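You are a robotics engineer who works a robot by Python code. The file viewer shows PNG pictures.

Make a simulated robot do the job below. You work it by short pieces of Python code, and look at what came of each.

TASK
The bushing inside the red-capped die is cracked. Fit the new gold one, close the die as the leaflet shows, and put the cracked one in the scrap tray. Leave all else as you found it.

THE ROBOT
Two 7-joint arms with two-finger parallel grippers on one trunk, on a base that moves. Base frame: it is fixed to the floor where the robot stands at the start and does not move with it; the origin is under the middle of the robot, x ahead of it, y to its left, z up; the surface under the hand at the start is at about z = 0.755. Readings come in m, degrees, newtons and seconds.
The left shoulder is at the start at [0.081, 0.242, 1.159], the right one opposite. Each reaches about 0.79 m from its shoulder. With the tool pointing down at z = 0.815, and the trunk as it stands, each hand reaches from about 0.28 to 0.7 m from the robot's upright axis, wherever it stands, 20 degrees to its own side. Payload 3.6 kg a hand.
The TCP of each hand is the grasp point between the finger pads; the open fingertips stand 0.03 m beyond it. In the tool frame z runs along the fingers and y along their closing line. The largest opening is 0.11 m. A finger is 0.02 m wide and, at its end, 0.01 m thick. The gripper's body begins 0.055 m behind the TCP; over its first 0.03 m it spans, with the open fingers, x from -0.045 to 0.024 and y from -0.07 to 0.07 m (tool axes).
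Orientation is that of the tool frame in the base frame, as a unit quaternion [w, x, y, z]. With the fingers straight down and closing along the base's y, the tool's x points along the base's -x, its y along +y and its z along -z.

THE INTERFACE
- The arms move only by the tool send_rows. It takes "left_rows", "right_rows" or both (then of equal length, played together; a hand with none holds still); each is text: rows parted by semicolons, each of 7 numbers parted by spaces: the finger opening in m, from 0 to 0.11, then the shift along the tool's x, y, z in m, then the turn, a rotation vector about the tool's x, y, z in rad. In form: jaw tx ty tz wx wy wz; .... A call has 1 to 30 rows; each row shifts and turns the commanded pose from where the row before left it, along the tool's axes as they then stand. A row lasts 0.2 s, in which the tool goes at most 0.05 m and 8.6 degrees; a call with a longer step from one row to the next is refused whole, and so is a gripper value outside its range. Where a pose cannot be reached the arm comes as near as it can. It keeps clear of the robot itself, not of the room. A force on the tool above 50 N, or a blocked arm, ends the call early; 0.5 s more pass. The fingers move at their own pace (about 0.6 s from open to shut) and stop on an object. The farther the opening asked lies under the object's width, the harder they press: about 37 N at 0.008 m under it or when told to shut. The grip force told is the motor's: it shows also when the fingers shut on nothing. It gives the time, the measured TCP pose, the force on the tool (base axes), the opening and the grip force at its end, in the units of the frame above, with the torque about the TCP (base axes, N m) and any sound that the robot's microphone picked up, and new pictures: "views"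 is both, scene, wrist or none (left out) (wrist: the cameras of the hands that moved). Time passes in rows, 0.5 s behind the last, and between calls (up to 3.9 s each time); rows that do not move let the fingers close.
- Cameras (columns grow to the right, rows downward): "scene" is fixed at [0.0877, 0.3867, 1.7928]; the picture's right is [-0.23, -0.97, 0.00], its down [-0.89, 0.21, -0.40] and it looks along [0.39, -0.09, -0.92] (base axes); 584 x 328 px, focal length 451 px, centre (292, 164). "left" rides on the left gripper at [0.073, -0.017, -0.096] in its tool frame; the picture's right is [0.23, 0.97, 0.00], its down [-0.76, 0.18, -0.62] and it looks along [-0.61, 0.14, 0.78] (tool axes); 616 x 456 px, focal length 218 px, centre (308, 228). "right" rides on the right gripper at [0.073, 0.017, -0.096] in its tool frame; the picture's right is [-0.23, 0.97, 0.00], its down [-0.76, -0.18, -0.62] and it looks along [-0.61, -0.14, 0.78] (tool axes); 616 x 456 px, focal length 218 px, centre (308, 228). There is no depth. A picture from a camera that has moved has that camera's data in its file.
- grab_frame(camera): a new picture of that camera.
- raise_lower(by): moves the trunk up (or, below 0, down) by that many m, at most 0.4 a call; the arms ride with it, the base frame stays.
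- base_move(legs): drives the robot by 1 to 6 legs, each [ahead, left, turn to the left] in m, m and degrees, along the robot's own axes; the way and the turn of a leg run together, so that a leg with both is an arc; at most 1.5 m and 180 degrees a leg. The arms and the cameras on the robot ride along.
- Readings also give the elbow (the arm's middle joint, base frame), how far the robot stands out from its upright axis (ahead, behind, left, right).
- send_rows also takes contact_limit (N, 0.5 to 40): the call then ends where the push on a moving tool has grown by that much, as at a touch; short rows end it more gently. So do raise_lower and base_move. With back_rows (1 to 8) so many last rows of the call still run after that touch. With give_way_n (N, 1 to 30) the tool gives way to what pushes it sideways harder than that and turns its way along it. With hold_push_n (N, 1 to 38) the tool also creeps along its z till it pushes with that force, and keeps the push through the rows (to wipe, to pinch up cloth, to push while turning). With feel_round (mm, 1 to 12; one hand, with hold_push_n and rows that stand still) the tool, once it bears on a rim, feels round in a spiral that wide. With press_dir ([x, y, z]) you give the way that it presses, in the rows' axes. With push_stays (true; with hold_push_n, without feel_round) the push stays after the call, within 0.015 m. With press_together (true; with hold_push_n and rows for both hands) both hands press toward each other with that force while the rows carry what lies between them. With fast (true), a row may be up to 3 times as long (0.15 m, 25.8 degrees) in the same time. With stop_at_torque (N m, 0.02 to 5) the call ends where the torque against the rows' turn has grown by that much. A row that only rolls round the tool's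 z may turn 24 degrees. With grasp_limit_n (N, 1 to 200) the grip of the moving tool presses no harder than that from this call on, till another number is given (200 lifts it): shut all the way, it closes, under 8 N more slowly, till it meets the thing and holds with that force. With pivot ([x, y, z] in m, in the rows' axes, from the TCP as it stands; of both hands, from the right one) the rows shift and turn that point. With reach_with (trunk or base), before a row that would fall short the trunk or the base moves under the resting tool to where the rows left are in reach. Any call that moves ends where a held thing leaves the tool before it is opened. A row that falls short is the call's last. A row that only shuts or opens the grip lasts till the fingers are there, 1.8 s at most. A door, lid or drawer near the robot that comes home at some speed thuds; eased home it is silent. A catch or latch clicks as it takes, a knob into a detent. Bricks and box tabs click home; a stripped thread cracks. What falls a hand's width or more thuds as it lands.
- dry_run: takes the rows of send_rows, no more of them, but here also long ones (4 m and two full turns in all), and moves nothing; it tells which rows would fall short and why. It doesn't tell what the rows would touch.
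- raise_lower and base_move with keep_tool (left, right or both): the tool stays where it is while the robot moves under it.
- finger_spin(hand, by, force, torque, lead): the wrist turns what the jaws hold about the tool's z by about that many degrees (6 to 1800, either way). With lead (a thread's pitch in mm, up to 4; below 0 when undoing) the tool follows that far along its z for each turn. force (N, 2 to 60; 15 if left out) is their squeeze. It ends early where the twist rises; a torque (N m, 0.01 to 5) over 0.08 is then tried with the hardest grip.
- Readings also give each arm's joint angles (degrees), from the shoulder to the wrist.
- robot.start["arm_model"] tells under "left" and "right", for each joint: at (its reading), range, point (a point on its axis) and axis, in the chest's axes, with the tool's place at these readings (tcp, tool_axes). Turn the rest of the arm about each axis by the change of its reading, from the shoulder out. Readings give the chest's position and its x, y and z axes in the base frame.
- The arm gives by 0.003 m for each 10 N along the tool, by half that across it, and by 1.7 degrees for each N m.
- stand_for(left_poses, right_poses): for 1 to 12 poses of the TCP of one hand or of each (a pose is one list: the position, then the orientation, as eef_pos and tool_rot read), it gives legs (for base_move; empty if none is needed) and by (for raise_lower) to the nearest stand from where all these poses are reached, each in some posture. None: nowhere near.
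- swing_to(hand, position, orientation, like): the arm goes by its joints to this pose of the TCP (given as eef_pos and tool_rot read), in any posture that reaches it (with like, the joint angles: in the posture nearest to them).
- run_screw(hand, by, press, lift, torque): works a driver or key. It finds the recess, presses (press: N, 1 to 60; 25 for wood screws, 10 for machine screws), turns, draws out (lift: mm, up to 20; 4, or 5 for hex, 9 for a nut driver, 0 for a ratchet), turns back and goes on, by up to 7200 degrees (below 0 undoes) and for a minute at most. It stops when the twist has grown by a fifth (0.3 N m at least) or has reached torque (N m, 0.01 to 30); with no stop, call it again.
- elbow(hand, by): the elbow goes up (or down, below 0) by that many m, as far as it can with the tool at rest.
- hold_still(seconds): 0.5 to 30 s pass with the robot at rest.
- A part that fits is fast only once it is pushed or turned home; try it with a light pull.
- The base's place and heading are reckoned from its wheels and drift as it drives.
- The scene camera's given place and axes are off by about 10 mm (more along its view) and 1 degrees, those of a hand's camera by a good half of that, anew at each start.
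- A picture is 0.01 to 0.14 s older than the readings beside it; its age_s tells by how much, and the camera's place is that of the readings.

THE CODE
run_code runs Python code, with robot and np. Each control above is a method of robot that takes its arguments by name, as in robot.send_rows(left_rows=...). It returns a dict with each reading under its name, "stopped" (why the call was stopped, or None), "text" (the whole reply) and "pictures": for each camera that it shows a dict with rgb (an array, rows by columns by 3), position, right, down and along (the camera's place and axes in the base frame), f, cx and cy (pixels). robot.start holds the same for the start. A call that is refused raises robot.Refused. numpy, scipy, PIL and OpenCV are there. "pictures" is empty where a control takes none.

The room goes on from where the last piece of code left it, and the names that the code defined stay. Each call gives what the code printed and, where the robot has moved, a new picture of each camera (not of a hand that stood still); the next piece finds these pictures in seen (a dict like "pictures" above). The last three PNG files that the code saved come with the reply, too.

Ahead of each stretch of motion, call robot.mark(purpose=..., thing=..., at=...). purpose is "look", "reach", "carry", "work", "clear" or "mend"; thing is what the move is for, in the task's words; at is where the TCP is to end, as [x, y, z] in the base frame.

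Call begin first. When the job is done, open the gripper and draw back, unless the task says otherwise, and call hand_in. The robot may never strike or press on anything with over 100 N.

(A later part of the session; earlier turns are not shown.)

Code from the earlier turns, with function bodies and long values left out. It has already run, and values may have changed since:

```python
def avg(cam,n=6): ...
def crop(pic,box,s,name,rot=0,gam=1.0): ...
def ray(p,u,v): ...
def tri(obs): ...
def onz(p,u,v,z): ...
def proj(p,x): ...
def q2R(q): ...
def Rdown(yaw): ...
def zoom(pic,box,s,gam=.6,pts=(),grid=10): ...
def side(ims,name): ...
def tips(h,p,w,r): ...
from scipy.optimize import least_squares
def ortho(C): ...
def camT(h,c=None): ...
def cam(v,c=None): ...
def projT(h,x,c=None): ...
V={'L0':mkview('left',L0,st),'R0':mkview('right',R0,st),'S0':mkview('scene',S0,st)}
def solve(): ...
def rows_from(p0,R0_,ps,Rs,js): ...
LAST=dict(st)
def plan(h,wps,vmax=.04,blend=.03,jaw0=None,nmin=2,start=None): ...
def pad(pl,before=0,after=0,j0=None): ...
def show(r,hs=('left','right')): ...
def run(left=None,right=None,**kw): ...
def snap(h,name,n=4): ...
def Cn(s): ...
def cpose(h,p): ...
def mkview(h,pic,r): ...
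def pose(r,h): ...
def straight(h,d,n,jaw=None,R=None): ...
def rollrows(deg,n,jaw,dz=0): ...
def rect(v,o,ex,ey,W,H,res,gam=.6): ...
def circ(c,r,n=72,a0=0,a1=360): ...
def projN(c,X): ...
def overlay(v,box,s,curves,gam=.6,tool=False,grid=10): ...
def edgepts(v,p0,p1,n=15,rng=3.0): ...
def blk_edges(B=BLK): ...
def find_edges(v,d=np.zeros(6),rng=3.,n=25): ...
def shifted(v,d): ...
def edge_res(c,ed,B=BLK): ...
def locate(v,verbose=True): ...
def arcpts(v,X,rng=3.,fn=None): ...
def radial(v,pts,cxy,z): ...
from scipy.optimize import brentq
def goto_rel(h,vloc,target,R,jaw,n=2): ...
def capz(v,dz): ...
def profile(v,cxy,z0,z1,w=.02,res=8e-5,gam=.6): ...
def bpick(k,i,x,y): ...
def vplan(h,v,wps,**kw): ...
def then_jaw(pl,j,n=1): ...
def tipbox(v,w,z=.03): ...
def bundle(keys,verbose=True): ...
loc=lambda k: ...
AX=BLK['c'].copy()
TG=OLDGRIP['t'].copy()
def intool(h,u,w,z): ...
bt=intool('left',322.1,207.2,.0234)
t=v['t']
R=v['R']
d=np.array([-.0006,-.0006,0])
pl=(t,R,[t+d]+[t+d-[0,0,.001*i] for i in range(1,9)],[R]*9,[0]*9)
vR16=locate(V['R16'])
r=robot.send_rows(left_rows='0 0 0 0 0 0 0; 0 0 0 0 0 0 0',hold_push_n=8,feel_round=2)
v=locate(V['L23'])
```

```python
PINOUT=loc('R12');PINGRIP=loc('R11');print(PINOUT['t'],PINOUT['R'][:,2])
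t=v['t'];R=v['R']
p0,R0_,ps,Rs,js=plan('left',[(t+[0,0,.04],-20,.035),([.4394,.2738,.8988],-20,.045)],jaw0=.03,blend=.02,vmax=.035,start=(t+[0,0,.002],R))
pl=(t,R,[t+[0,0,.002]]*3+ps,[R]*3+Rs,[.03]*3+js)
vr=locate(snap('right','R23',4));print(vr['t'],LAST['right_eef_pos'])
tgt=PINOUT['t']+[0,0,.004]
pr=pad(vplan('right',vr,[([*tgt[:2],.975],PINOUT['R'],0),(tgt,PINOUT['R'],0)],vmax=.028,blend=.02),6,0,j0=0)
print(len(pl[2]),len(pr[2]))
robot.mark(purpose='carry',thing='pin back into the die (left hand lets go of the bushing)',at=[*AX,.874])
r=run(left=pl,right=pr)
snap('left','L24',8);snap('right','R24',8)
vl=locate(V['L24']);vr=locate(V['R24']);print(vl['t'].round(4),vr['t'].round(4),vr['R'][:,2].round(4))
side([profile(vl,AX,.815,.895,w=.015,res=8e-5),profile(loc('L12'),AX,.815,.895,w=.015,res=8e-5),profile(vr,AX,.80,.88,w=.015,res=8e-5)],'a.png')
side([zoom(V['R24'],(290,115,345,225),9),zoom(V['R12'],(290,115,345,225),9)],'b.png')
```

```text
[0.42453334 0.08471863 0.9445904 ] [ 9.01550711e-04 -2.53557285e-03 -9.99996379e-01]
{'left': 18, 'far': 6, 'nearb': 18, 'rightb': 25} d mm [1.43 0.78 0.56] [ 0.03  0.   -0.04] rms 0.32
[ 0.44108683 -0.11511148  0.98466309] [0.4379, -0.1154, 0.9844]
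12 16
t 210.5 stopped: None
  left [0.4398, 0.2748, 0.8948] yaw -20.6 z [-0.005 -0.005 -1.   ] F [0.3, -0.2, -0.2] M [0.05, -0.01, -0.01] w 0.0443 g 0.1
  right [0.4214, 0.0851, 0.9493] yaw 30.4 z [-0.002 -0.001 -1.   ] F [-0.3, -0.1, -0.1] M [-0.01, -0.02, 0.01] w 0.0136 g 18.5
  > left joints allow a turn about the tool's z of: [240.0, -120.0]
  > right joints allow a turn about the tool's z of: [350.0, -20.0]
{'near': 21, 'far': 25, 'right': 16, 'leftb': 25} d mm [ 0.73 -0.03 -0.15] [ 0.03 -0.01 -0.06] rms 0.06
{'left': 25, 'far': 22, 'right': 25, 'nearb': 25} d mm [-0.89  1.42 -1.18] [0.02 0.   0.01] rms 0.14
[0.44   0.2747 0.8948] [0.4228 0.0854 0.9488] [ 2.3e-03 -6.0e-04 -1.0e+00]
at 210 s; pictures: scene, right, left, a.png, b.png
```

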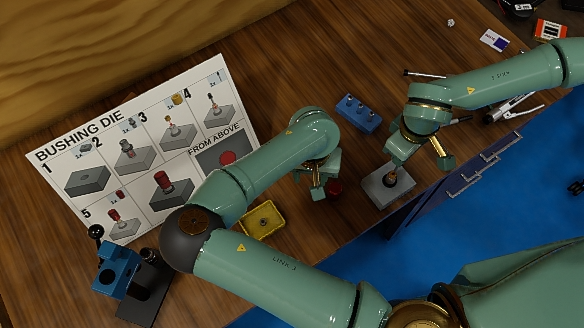

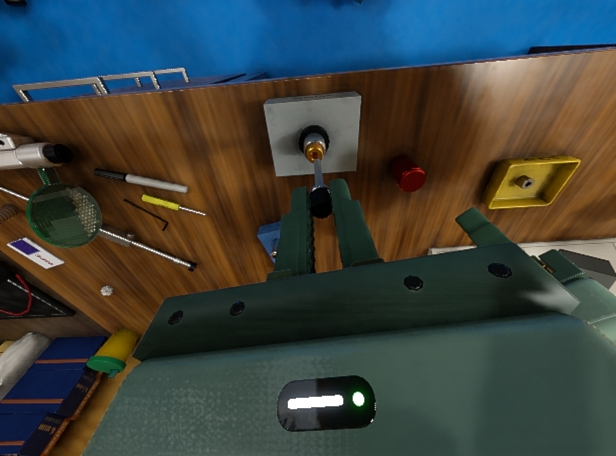

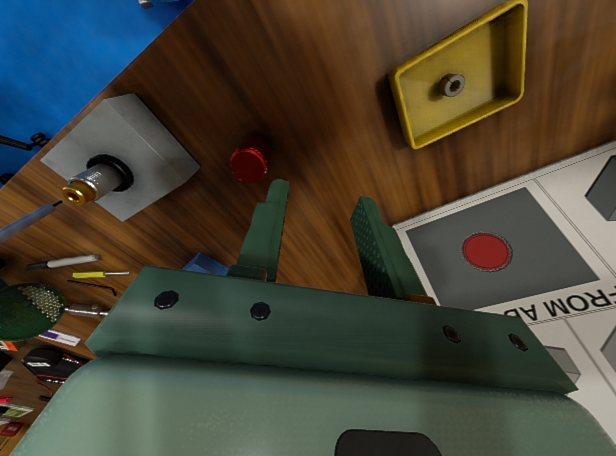

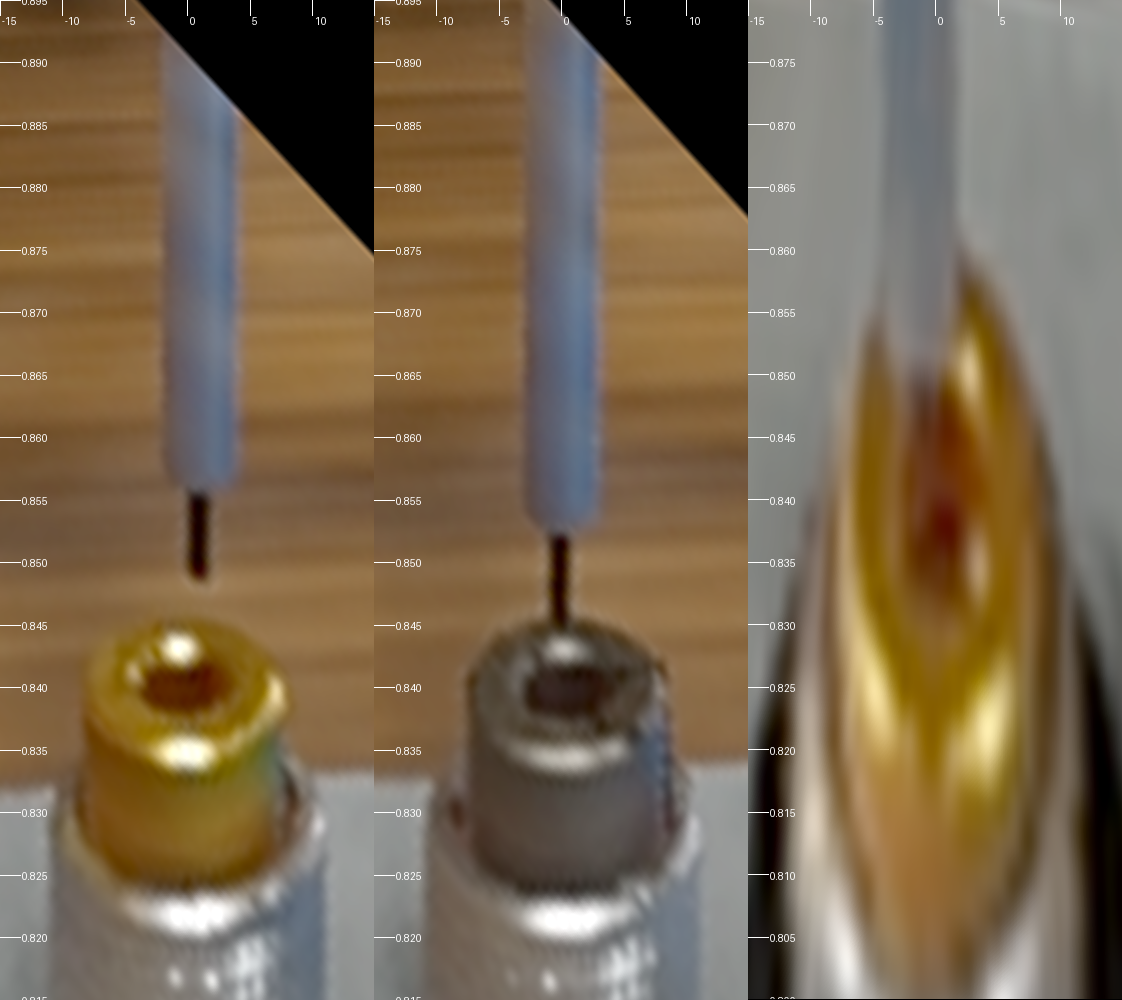

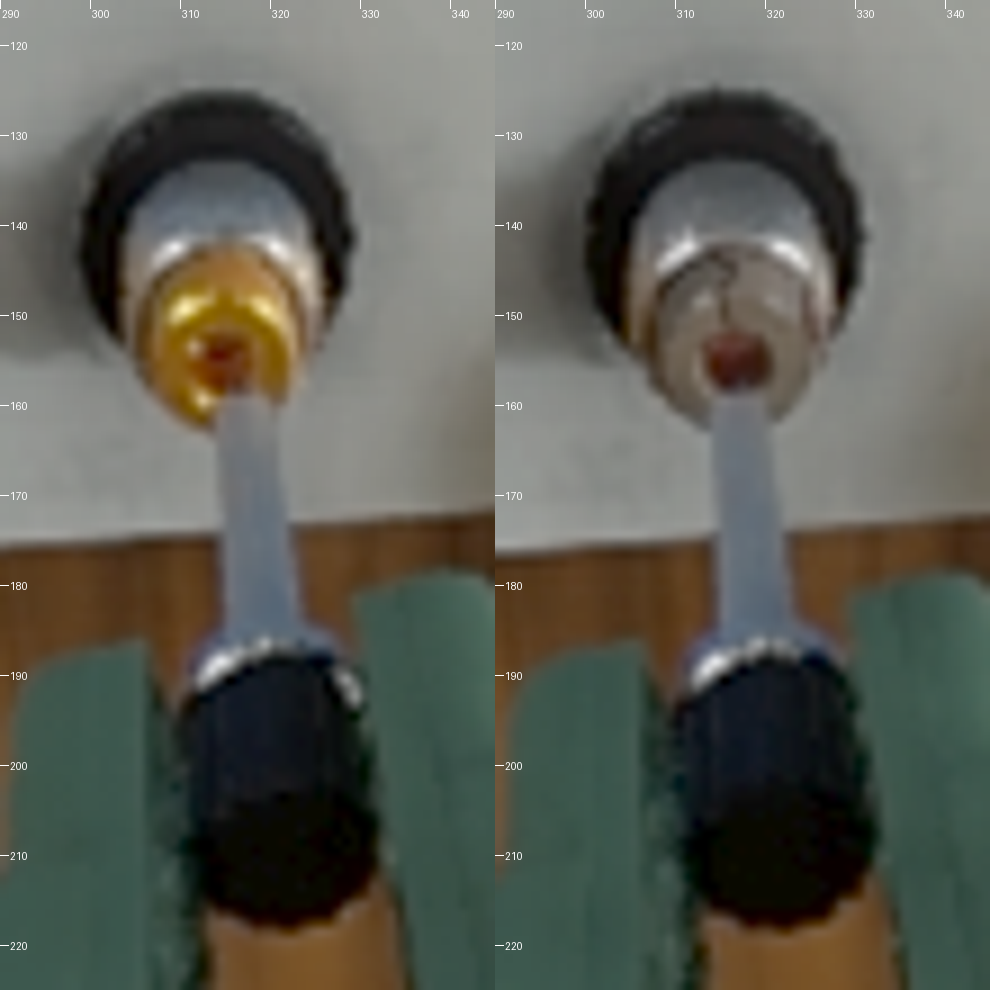

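```python
def evec(v):
    d=np.r_[AX,0]-cam(v)['position'];d[2]=0;d/=np.linalg.norm(d);return np.array([d[1],-d[0]])
dl=np.linalg.solve(np.array([evec(vl),evec(vr)]),[-.0011,.0013]);print(evec(vl),evec(vr),dl)
t=vr['t'];R=vr['R'];d=np.r_[dl,0]
pl=(t,R,[t+d*.6-[0,0,.002],t+d-[0,0,.006],t+d-[0,0,.010],t+d-[0,0,.012]],[R]*4,[0]*4)
r=run(right=pl,contact_limit=3)
snap('left','L25',8);snap('right','R25',8)
vl=locate(V['L25']);vr=locate(V['R25']);print(vl['t'].round(4),vr['t'].round(4),vr['R'][:,2].round(4))
side([profile(vl,AX,.815,.895,w=.015,res=8e-5),profile(vr,AX,.80,.88,w=.015,res=8e-5)],'a.png')
```

```text
[-0.95779812 -0.28744175] [ 0.37827346 -0.92569389] [ 0.00139843 -0.0008329 ]
t 211.6 stopped: None
  right [0.4241, 0.0838, 0.9357] yaw 30.4 z [-0.003 -0.003 -1.   ] F [0.0, -0.8, -0.4] M [0.03, -0.03, -0.01] w 0.0136 g 18.8
  > right joints allow a turn about the tool's z of: [340.0, -20.0]
{'near': 20, 'far': 25, 'right': 16, 'leftb': 25} d mm [ 0.72  0.08 -0.09] [ 0.02 -0.01 -0.06] rms 0.07
{'left': 25, 'far': 22, 'right': 25, 'nearb': 25} d mm [0.26 1.6  0.78] [ 0.01 -0.   -0.01] rms 0.14
[0.4401 0.2746 0.8947] [0.4253 0.0845 0.9367] [ 0.002  -0.0014 -1.    ]
at 212 s; pictures: scene, right, a.png
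```

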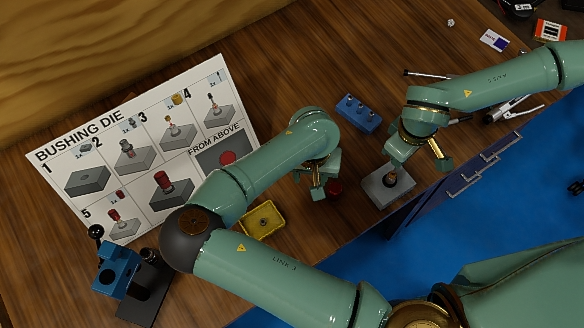

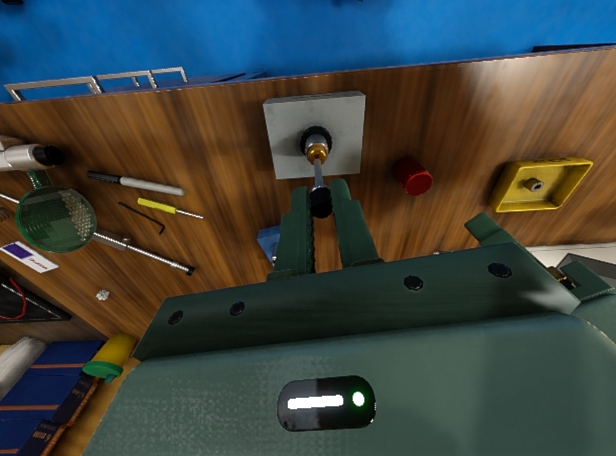

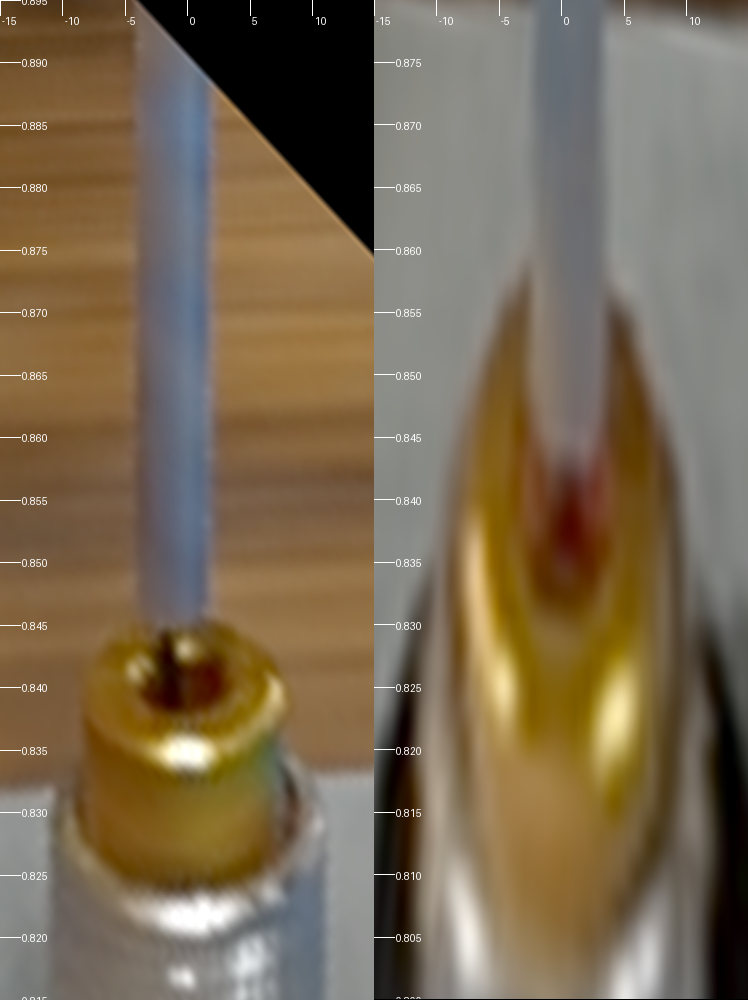

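```python
dl=np.linalg.solve(np.array([evec(vl),evec(vr)]),[.0008,-.0002]);print(dl)
t=vr['t'];R=vr['R'];d=np.r_[dl,0]
dz=[.001,.003,.005,.007,.010,.014]+list(np.arange(.019,.0591,.005))+[.062,.064,.0655]
pl=(t,R,[t+d-[0,0,z] for z in dz],[R]*len(dz),[0]*len(dz))
r=run(right=pl,contact_limit=4)
snap('left','L26',8);snap('right','R26',8)
vl=locate(V['L26']);vr=locate(V['R26']);print(vl['t'].round(4),vr['t'].round(4),vr['R'][:,2].round(4))
profile(vl,AX,.815,.895,w=.015,res=8e-5).save('a.png')
side([zoom(V['R26'],(290,140,350,225),9),zoom(V['R11'],(290,140,350,225),9)],'b.png')
```

```text
[-0.00079625 -0.00012983]
t 215.8 stopped: stopped in row 18 (right hand): the force on the tool changed by as much as was asked; the commanded pose now lies on the row's line, as far along as the tool got
  right [0.423, 0.0833, 0.8729] yaw 30.4 z [-0.002 -0.001 -1.   ] F [0.6, -0.9, 0.9] M [-0.03, -0.03, 0.01] w 0.0136 g 19.1
  > right joints allow a turn about the tool's z of: [340.0, -30.0]
  > stopped in row 18 (right hand): the force on the tool changed by as much as was asked; the commanded pose now lies on the row's line, as far along as the tool got
{'near': 25, 'far': 25, 'right': 14, 'leftb': 25} d mm [ 0.71  0.04 -0.13] [ 0.01 -0.02 -0.07] rms 0.11
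{'left': 25, 'far': 4, 'right': 25, 'nearb': 25} d mm [-1.19  0.31 -0.47] [ 0.01 -0.01 -0.04] rms 0.15
[0.44   0.2746 0.8947] [0.4243 0.0841 0.8742] [ 0.0027 -0.0011 -1.    ]
at 216 s; pictures: scene, right, a.png, b.png
```

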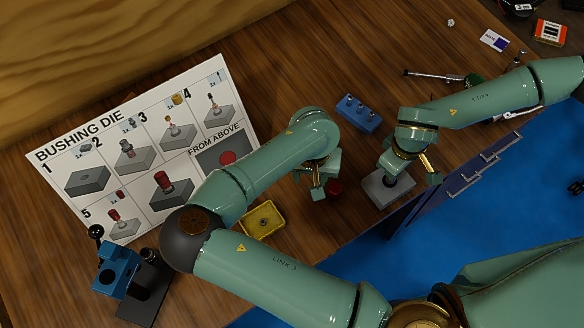

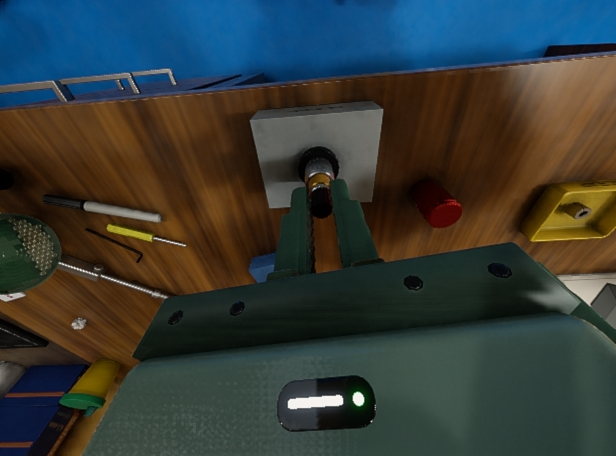

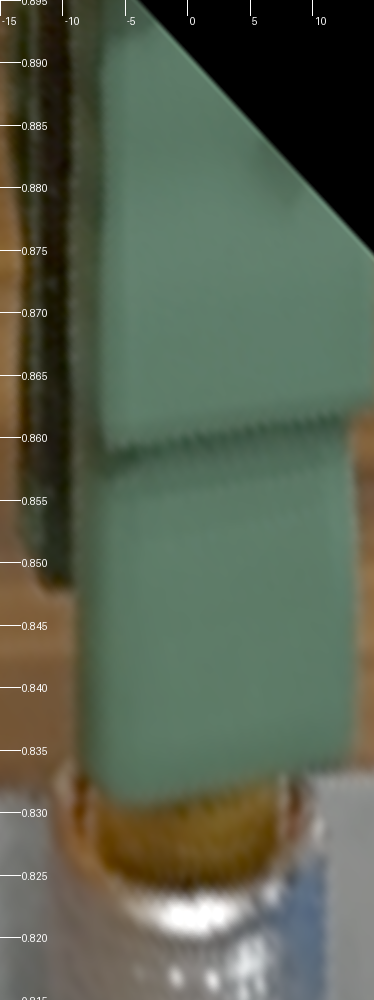

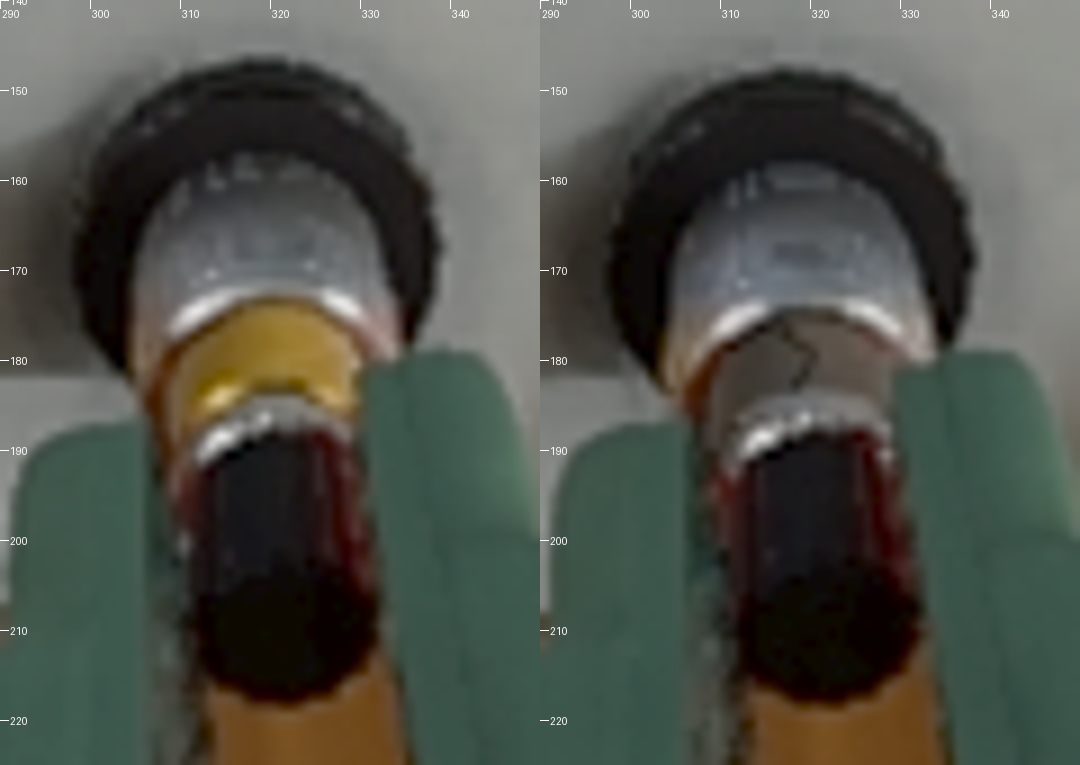

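```python
c=cam(vl);CAPH=.0517;ZT=.7573
zoom(V['L26'],(220,120,290,195),12).save('c.png')
cp=onz(c,248.3,165.2,ZT+CAPH);print('cap top',cp)
CS=np.array([.4322,.2135])
t=vr['t'];R=vr['R']
pr=pad(plan('right',[(t+[0,0,.05],R,.04),([.45,-.125,1.0],20,.06)],jaw0=.03,blend=.025,vmax=.04,start=(t,R)),2,0,j0=.03)
pl=pad(vplan('left',vl,[([*CS,.875],-20,.052),([*CS,.848],-20,.052)],vmax=.025,blend=.02),6,0,j0=.045)
print(len(pl[2]),len(pr[2]))
robot.mark(purpose='reach',thing='red cap (right hand lets go of the pin)',at=[*CS,.812])
r=run(left=pl,right=pr)
snap('left','L27',8);snap('right','R27',6)
vl=locate(V['L27']);print(vl['t'].round(4),vl['R'][:,2].round(4))
side([profile(vl,AX,.81,.872,w=.015,res=7e-5),profile(locate(V['L8']),AX,.81,.872,w=.015,res=7e-5)],'a.png')
overlay(vl,(280,135,370,235),10,[circ([*CS,ZT+CAPH],.0145,36),circ([*CS,ZT],.014,36)]).save('b.png')
```

```text
cap top [0.42918592 0.215499   0.809     ]
12 11
t 218.8 stopped: None
  left [0.4304, 0.2134, 0.8463] yaw -19.8 z [ 0.001  0.004 -1.   ] F [1.1, 0.5, -0.3] M [-0.01, 0.02, 0.02] w 0.0522 g 0.1
  right [0.4498, -0.1259, 1.0002] yaw 20.0 z [-0.     0.002 -1.   ] F [-0.8, 0.2, 0.6] M [0.02, 0.0, 0.0] w 0.0594 g 0.0
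  > left joints allow a turn about the tool's z of: [250.0, -100.0]
  > right joints allow a turn about the tool's z of: [360.0, -20.0]
{'near': 22, 'far': 25, 'right': 16, 'leftb': 25} d mm [-0.05  1.22 -0.51] [-0.01  0.03  0.01] rms 0.09
[0.4315 0.2138 0.8467] [ 0.0031  0.002  -1.    ]
{'near': 25, 'far': 20, 'right': 16, 'leftb': 25} d mm [-0.45 -0.77 -0.98] [-0.03  0.01 -0.05] rms 0.11
at 219 s; pictures: scene, right, left, c.png, a.png, b.png
```

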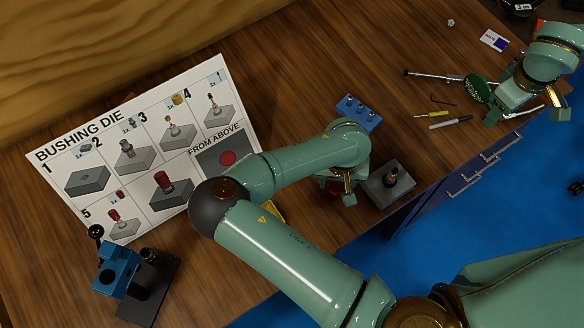

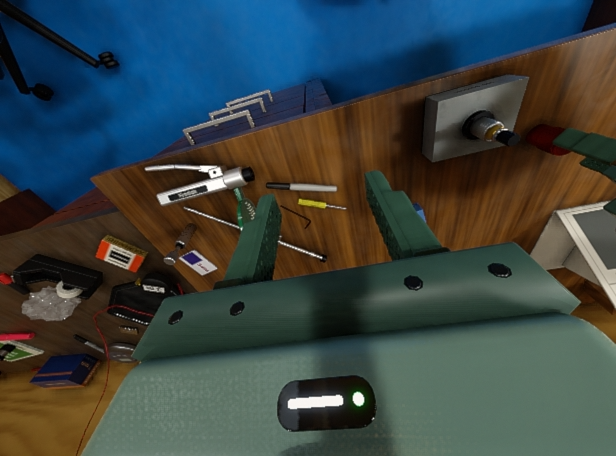

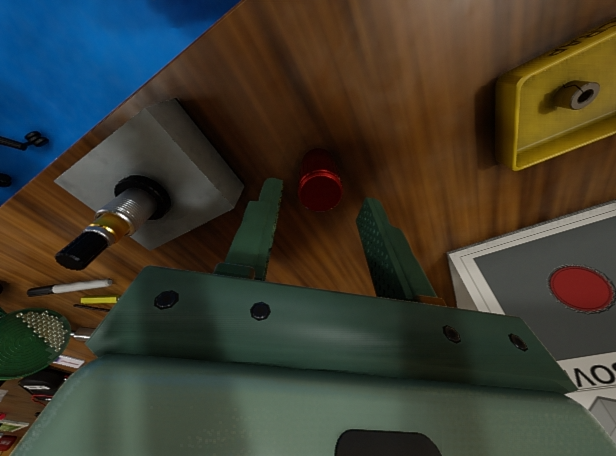

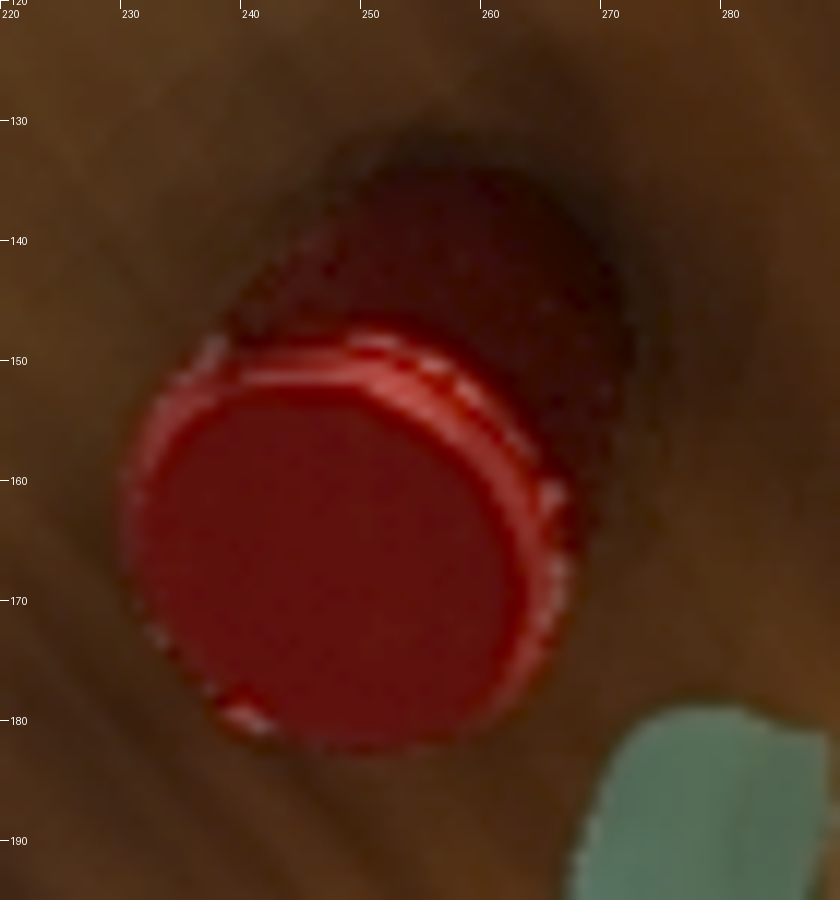

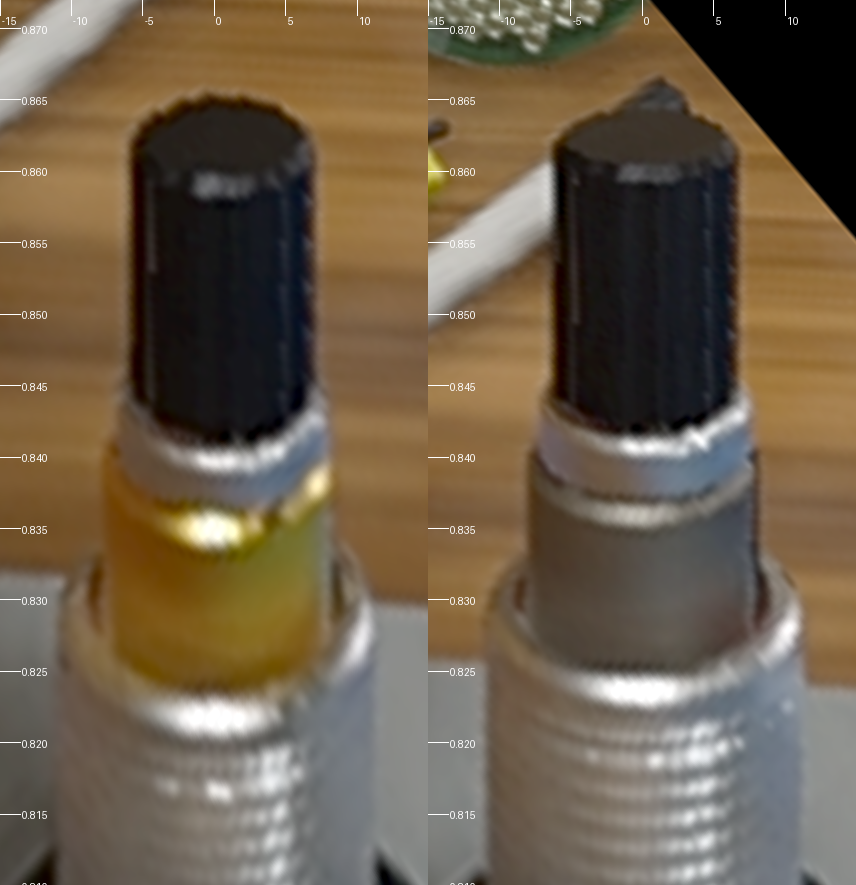

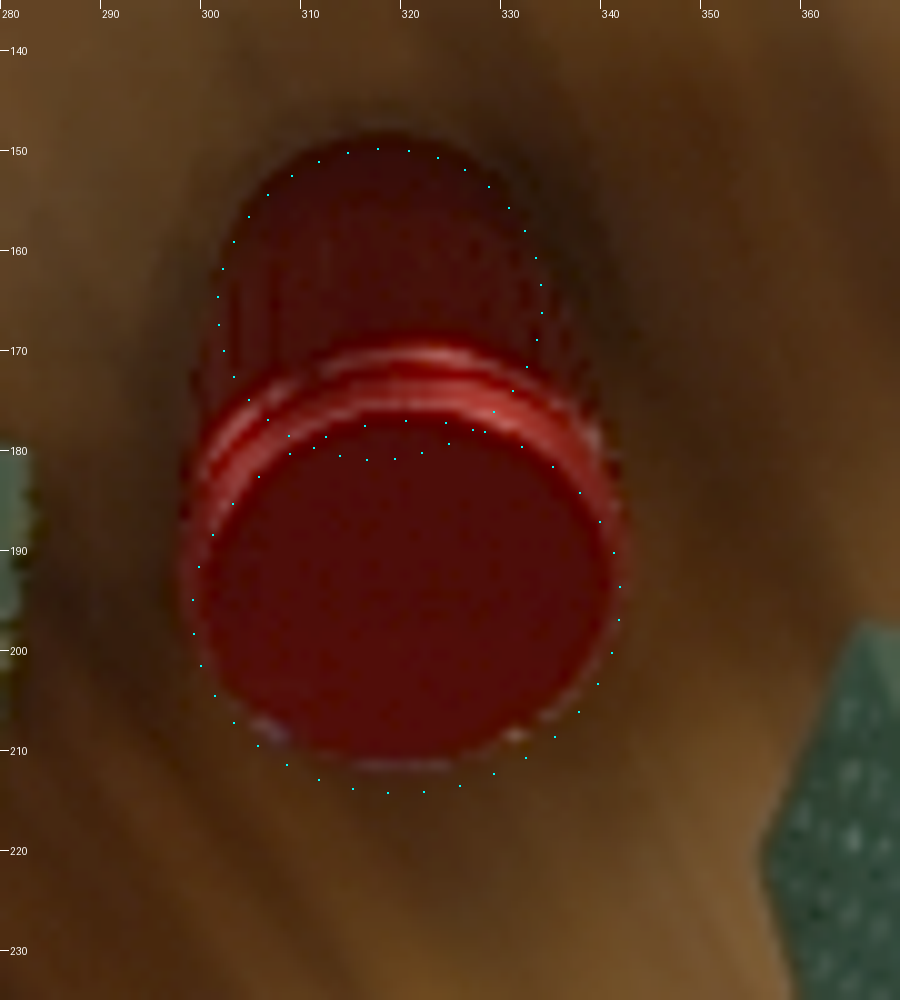

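```python
x,res=tri([(cam(vl),320.5,193.4),(cam(loc('L26')),247.0,167.4)]);print(x,res)
for z in (.807,.809,.811):print(onz(cam(vl),320.5,193.4,z).round(4))
print('foot',radial(vl,[(318,148.0)],x[:2],ZT))
c2=onz(cam(vl),320.5,193.4,.809)[:2];CS=(c2+x[:2])/2
pl=vplan('left',vl,[([*CS,.83],-20,.046),([*CS,.811],-20,.04)],vmax=.015)
r=run(left=then_jaw(pl,0,3),grasp_limit_n=22)
snap('left','L28',8);vl=locate(V['L28']);print(vl['t'].round(4),vl['R'][:,2].round(4))
side([zoom(V[k],(288,150,358,255),5.5,gam=.5) for k in ('L28','L2','L9')],'a.png')
```

```text
[0.4311 0.2134 0.8071] [0.0005 0.0005]
[0.4307 0.2137 0.807 ]
[0.4295 0.2137 0.809 ]
[0.4284 0.2137 0.811 ]
foot [0.01448746]
t 221.2 stopped: None
  left [0.4316, 0.2121, 0.8109] yaw -20.4 z [-0.009 -0.003 -1.   ] F [-0.7, 0.4, 1.7] M [-0.04, 0.09, 0.0] w 0.0296 g 21.6
  > left joints allow a turn about the tool's z of: [240.0, -100.0]
{'near': 25, 'far': 15, 'right': 17, 'leftb': 25} d mm [ 0.04 -0.35 -1.24] [-0.03 -0.03 -0.07] rms 0.11
[0.4306 0.2136 0.8122] [-0.0059 -0.0036 -1.    ]
at 221 s; pictures: scene, left, a.png
```

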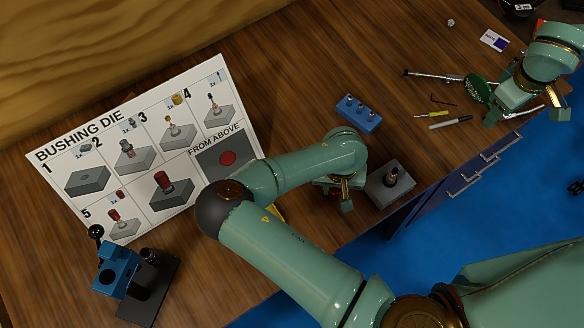

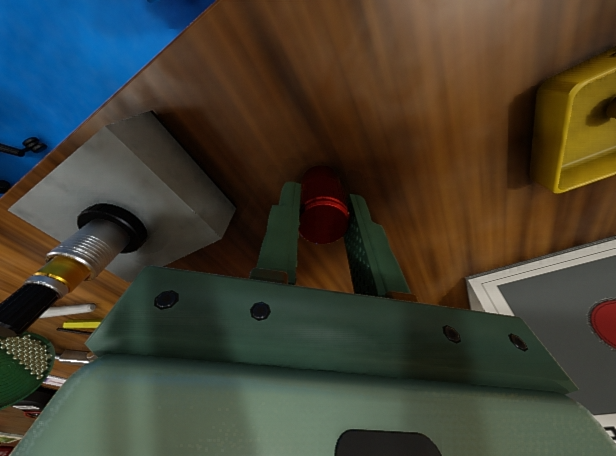

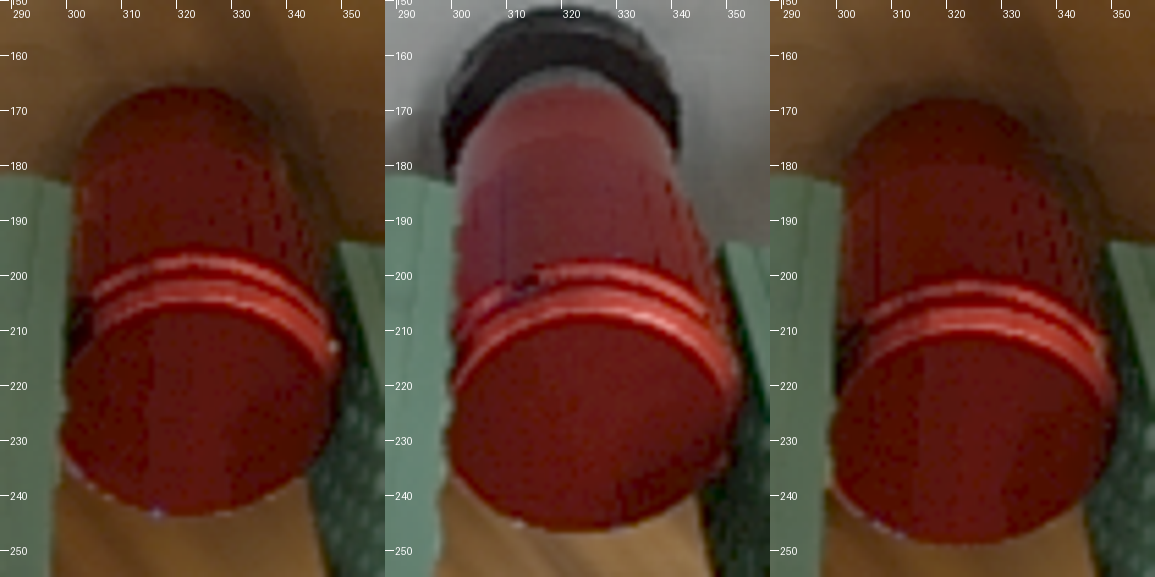

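```python
CG=vl
ct=intool('left',323.6,224.3,.0045);print('cap top in tool',ct)
robot.mark(purpose='carry',thing='red cap onto the die',at=[*AX,.880])
YW=40;R=Rdown(YW);off=R@np.array([.0006,0,0]);T=AX-off[:2]
r=run(left=vplan('left',vl,[([*(vl['t'][:2]+[0,-.005]),.94],0,0),([*T,.945],YW-3,0),([*T,.926],YW,0)],vmax=.035,blend=.045))
snap('left','L29',8);snap('right','R29',8)
vl=locate(V['L29']);vr=locate(V['R29']);print(vl['t'].round(4),vl['R'][:,2].round(4),r['left_joint angles'])
side([profile(vr,AX,.81,.90,w=.022,res=1e-4),zoom(V['L29'],(285,120,360,255),6.6)],'a.png')
```

```text
cap top in tool [ 0.00140176 -0.00046158  0.0045    ]
t 223.9 stopped: None
  left [0.4234, 0.0828, 0.9233] yaw 40.1 z [-0.001  0.004 -1.   ] F [0.5, 0.5, -1.3] M [0.01, -0.01, -0.02] w 0.0296 g 21.6
  > left joints allow a turn about the tool's z of: [360.0, -50.0]
{'left': 17, 'far': 14, 'right': 25, 'nearb': 25} d mm [-0.42 -0.42  2.16] [-0.04  0.01  0.03] rms 0.23
{'left': 21, 'far': 24, 'nearb': 10, 'rightb': 25} d mm [ 0.25  1.08 -0.77] [ 0.05 -0.    0.01] rms 0.28
[0.4238 0.0835 0.9252] [ 8.e-04  4.e-03 -1.e+00] [118.2, 22.7, -119.0, 113.2, 119.3, -75.6, 145.6]
at 224 s; pictures: scene, left, a.png
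```

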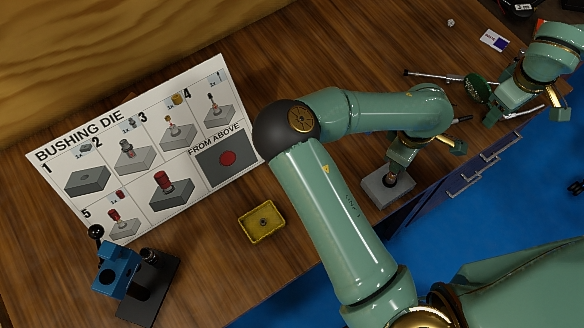

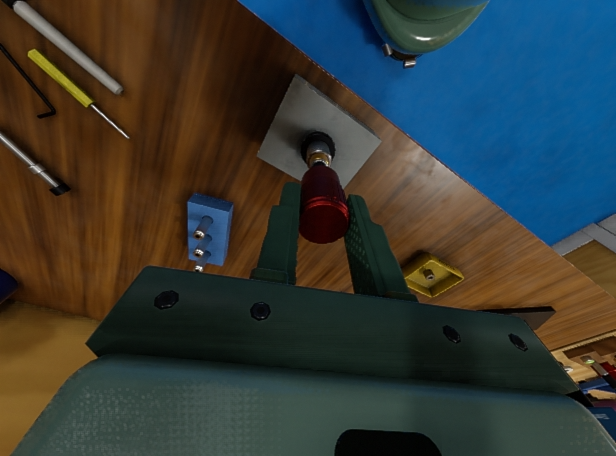

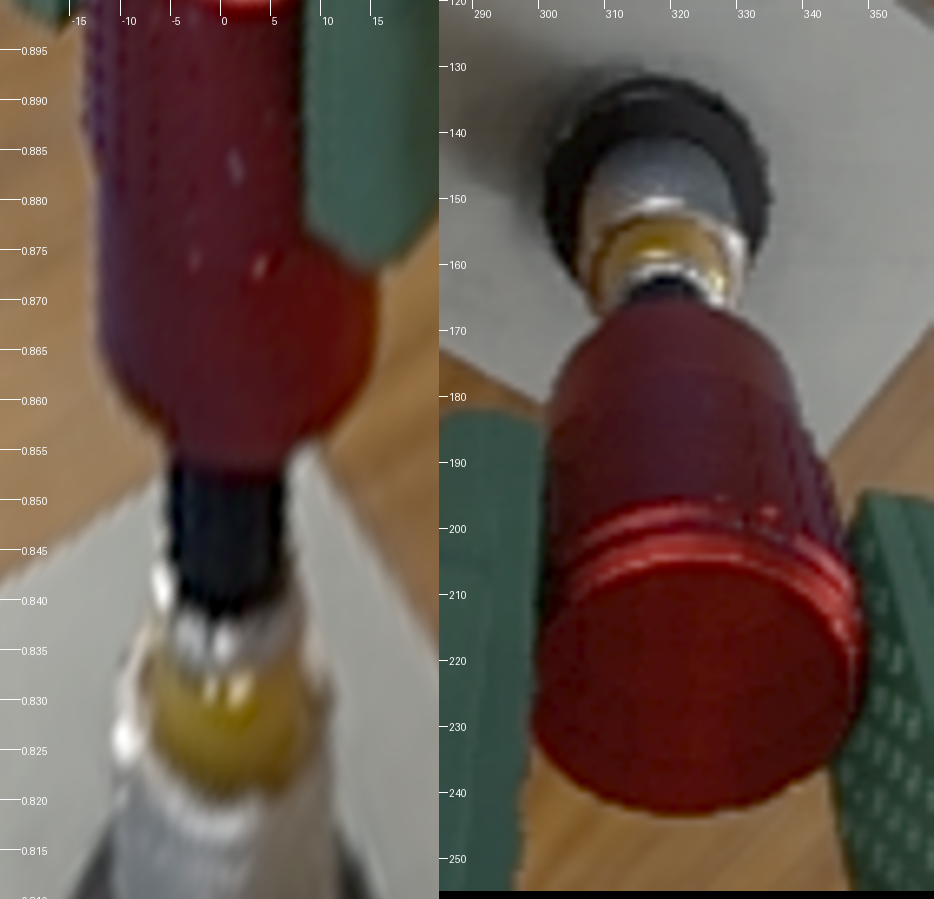

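```python
print(evec(vl),evec(vr))
side([profile(vl,AX,.78,.90,w=.022,res=1.2e-4,gam=.5),profile(vr,AX,.78,.90,w=.022,res=1.2e-4,gam=.5)],'a.png')
c=cam(vl);b=np.degrees(np.arctan2(*(AX-c['position'][:2])[::-1]))
zb=vl['t'][2]-.0562
bot=arcpts(vl,circ([*AX,zb],.014,24,b+105,b+255),3,lambda i:(i[...,0]-i[...,1])/(i[...,0]+5))
P_=np.array([onz(c,u,w,zb)[:2] for u,w in bot])
s=least_squares(lambda x:np.linalg.norm(P_-x,axis=1)-.0142,AX,loss='soft_l1',f_scale=.0003);print('cap mouth',s.x.round(4),'axis',AX.round(4),(s.fun*1e3).round(1))
```

```text
[ 0.8639017  -0.50366046] [ 0.98011025 -0.19845376]
cap mouth [0.4241 0.0842] axis [0.4232 0.084 ] [-0.4 -0.4 -0.3 -0.2 -0.3 -0.2 -0.1 -0.1  0.2  1.2  1.2  1.2  1.   0.8
  0.7 -0.  -0.3 -0.4 -0.4 -0.4 -0.5 -0.7]
at 224 s; pictures: a.png
```

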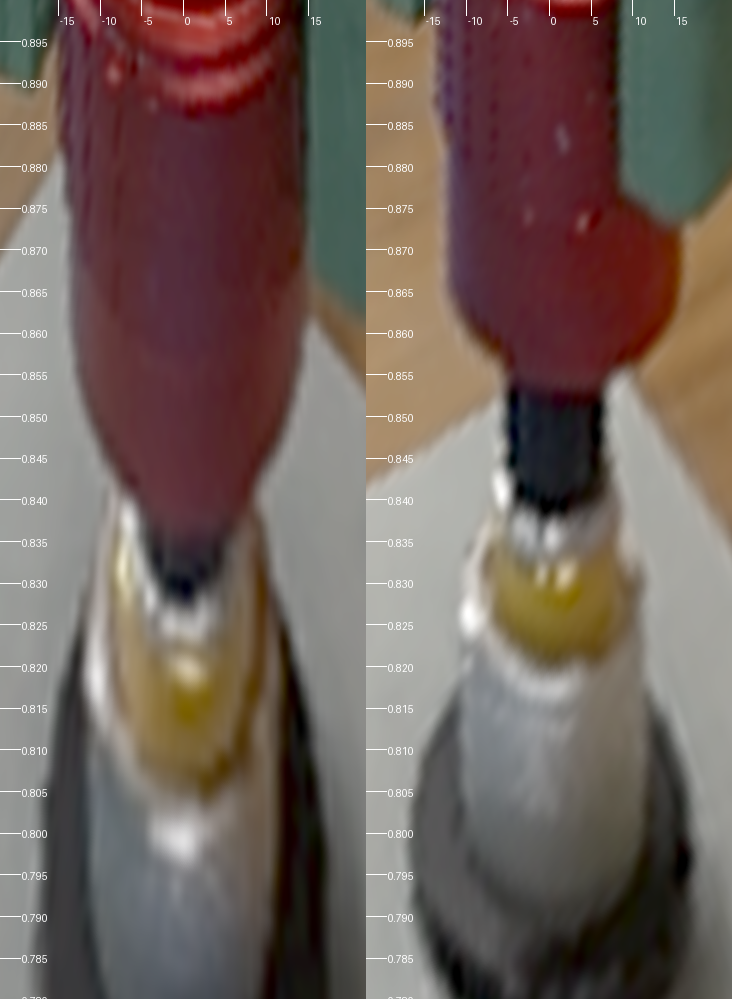

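```python
t=vl['t'];R=vl['R'];d=np.array([-.0008,-.0001,0])
dz=[.003,.008,.013,.018,.023,.028,.032,.035,.038,.040,.042,.044,.046,.048,.05]
pl=(t,R,[t+d-[0,0,z] for z in dz],[R]*len(dz),[0]*len(dz))
r=run(left=pl,contact_limit=4)
snap('left','L30',8);snap('right','R30',8)
vl=locate(V['L30']);vr=locate(V['R30']);print(vl['t'].round(4),vl['R'][:,2].round(4))
side([profile(vl,AX,.78,.87,w=.022,res=1e-4,gam=.5),profile(vr,AX,.78,.87,w=.022,res=1e-4,gam=.5)],'a.png')
```

```text
t 226.9 stopped: stopped in row 13 (left hand): the force on the tool changed by as much as was asked; the commanded pose now lies on the row's line, as far along as the tool got
  left [0.4224, 0.0831, 0.8837] yaw 40.1 z [ 0.  0. -1.] F [-1.1, -0.2, -0.6] M [-0.07, 0.02, -0.06] w 0.0295 g 21.6
  > left joints allow a turn about the tool's z of: [330.0, -40.0]
  > stopped in row 13 (left hand): the force on the tool changed by as much as was asked; the commanded pose now lies on the row's line, as far along as the tool got
{'left': 8, 'far': 9, 'right': 24, 'nearb': 22} d mm [ 0.19 -1.55 -0.39] [-0.03 -0.01 -0.03] rms 0.24
{'left': 17, 'far': 16, 'nearb': 11, 'rightb': 25} d mm [ 0.21  1.04 -0.96] [ 0.06  0.   -0.04] rms 0.28
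[0.4228 0.0834 0.8835] [ 6.0e-04  2.5e-03 -1.0e+00]
at 227 s; pictures: scene, left, a.png
```

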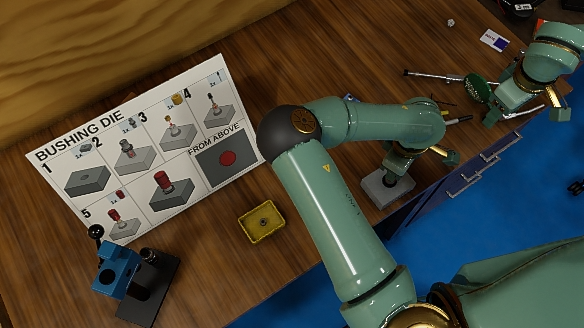

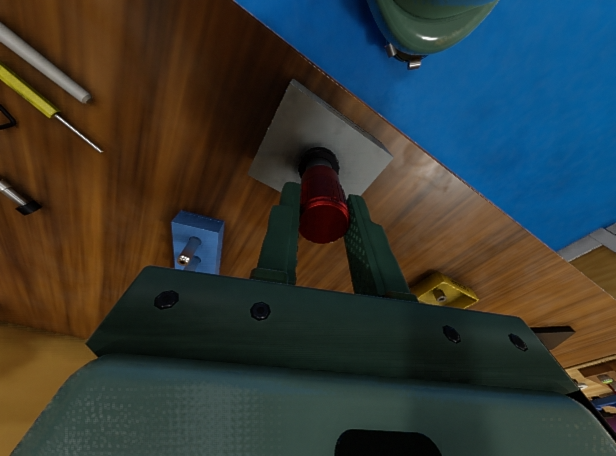

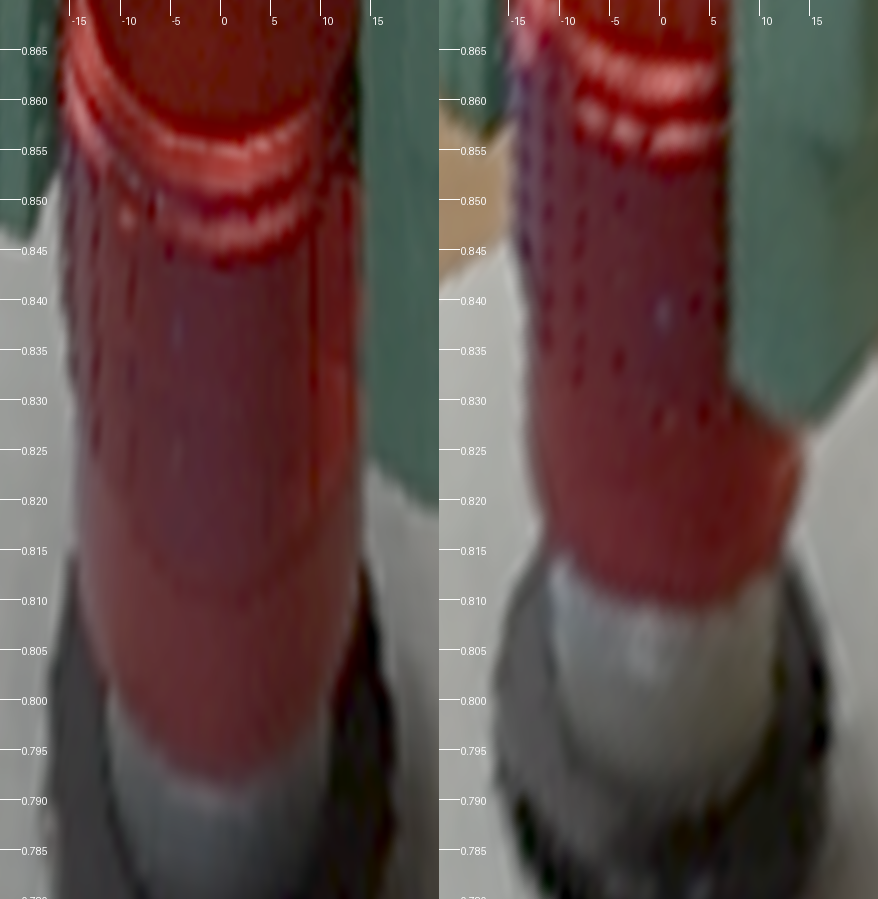

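```python
def caph(v,dz):
    c=cam(v);b=np.degrees(np.arctan2(*(AX-c['position'][:2])[::-1]))
    top=arcpts(v,circ([*AX,.8672+dz],.0145,14,b-35,b+35),4,lambda i:i[...,1]/(i[...,0]+1))
    bot=arcpts(v,circ([*AX,.8155+dz],.014,14,b+150,b+210),3,lambda i:i[...,0]-i[...,1])
    return round(brentq(lambda z:np.median(radial(v,top,AX,z))-.0145,.85,.895),4),round(brentq(lambda z:np.median(radial(v,bot,AX,z))-.014,.80,.845),4)
for k,dz in (('L1',0),('L2',0),('L6',.0075),('L30',.012)): print(k,caph(locate(V[k],False),dz))
vr0=locate(V['R0'],False)
side([profile(vr0,AX,.785,.87,w=.022,res=1e-4,gam=.6),profile(vr,AX,.785,.87,w=.022,res=1e-4,gam=.6)],'a.png')
```

```text
L1 (0.8676, 0.8156)
L2 (0.8674, 0.8159)
L6 (0.8751, 0.8235)
L30 (0.8765, 0.8251)
at 227 s; pictures: a.png
```

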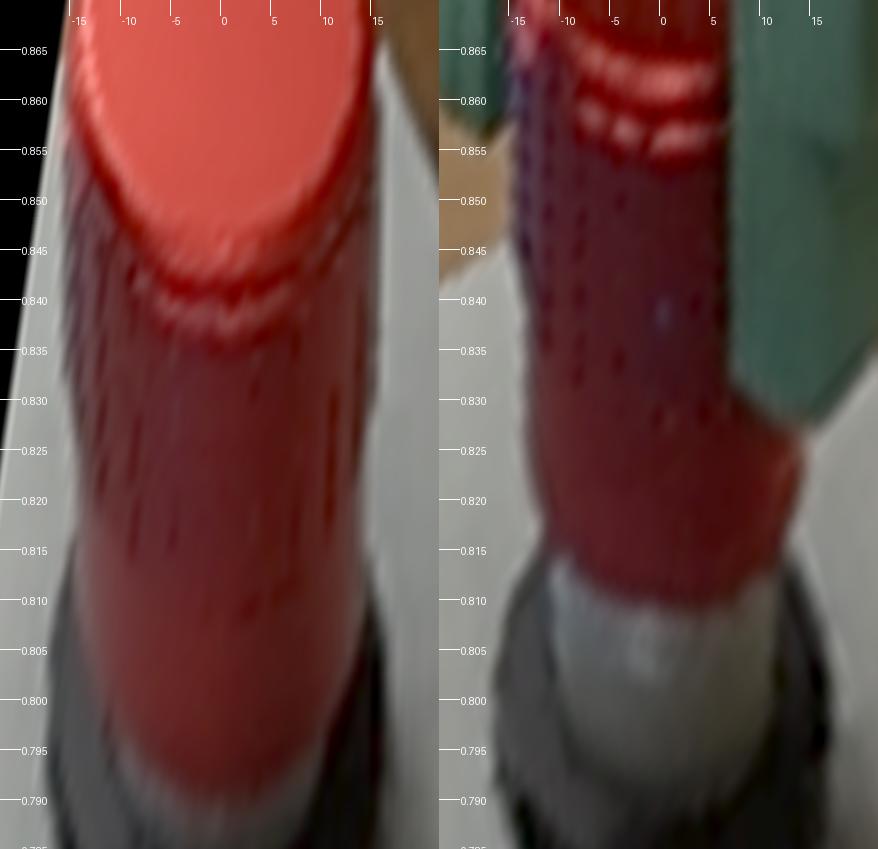

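```python
robot.mark(purpose='work',thing='screw the red cap on',at=[*AX,.874])
r=robot.finger_spin(hand='left',by=840,force=15,torque=0.25,lead=1.85);LAST.update(r);show(r,['left']);print(r['left_joint angles'])
snap('left','L31',8);snap('right','R31',6)
vl=locate(V['L31']);vr=locate(V['R31']);print(vl['t'].round(4),vl['R'][:,2].round(4))
side([zoom(V['L31'],(285,135,360,260),7,gam=.6),profile(vr,AX,.785,.87,w=.022,res=1e-4,gam=.6)],'a.png')
print(caph(vl,.005))
```

```text
t 266.4 stopped: None
  left [0.4241, 0.083, 0.8785] yaw 100.0 z [-0.001 -0.007 -1.   ] F [0.1, 0.2, -0.2] M [-0.01, 0.02, 0.0] w 0.0459 g 0.2
  > fingers rolled: 840.0
  > strokes: 5
[85.6, 28.8, -90.2, 111.6, 109.5, -106.4, -143.2]
{'near': 23, 'far': 18, 'rightb': 18} d mm [ 1.69 -1.59 -0.97] [ 0.01 -0.    0.11] rms 0.23
{'left': 10, 'far': 16, 'nearb': 25, 'rightb': 25} d mm [ 0.07  0.97 -0.56] [ 0.01 -0.    0.02] rms 0.15
[0.4237 0.0834 0.8798] [-0.0021 -0.0019 -1.    ]
(0.8729, 0.8201)
at 266 s; pictures: scene, left, a.png
```

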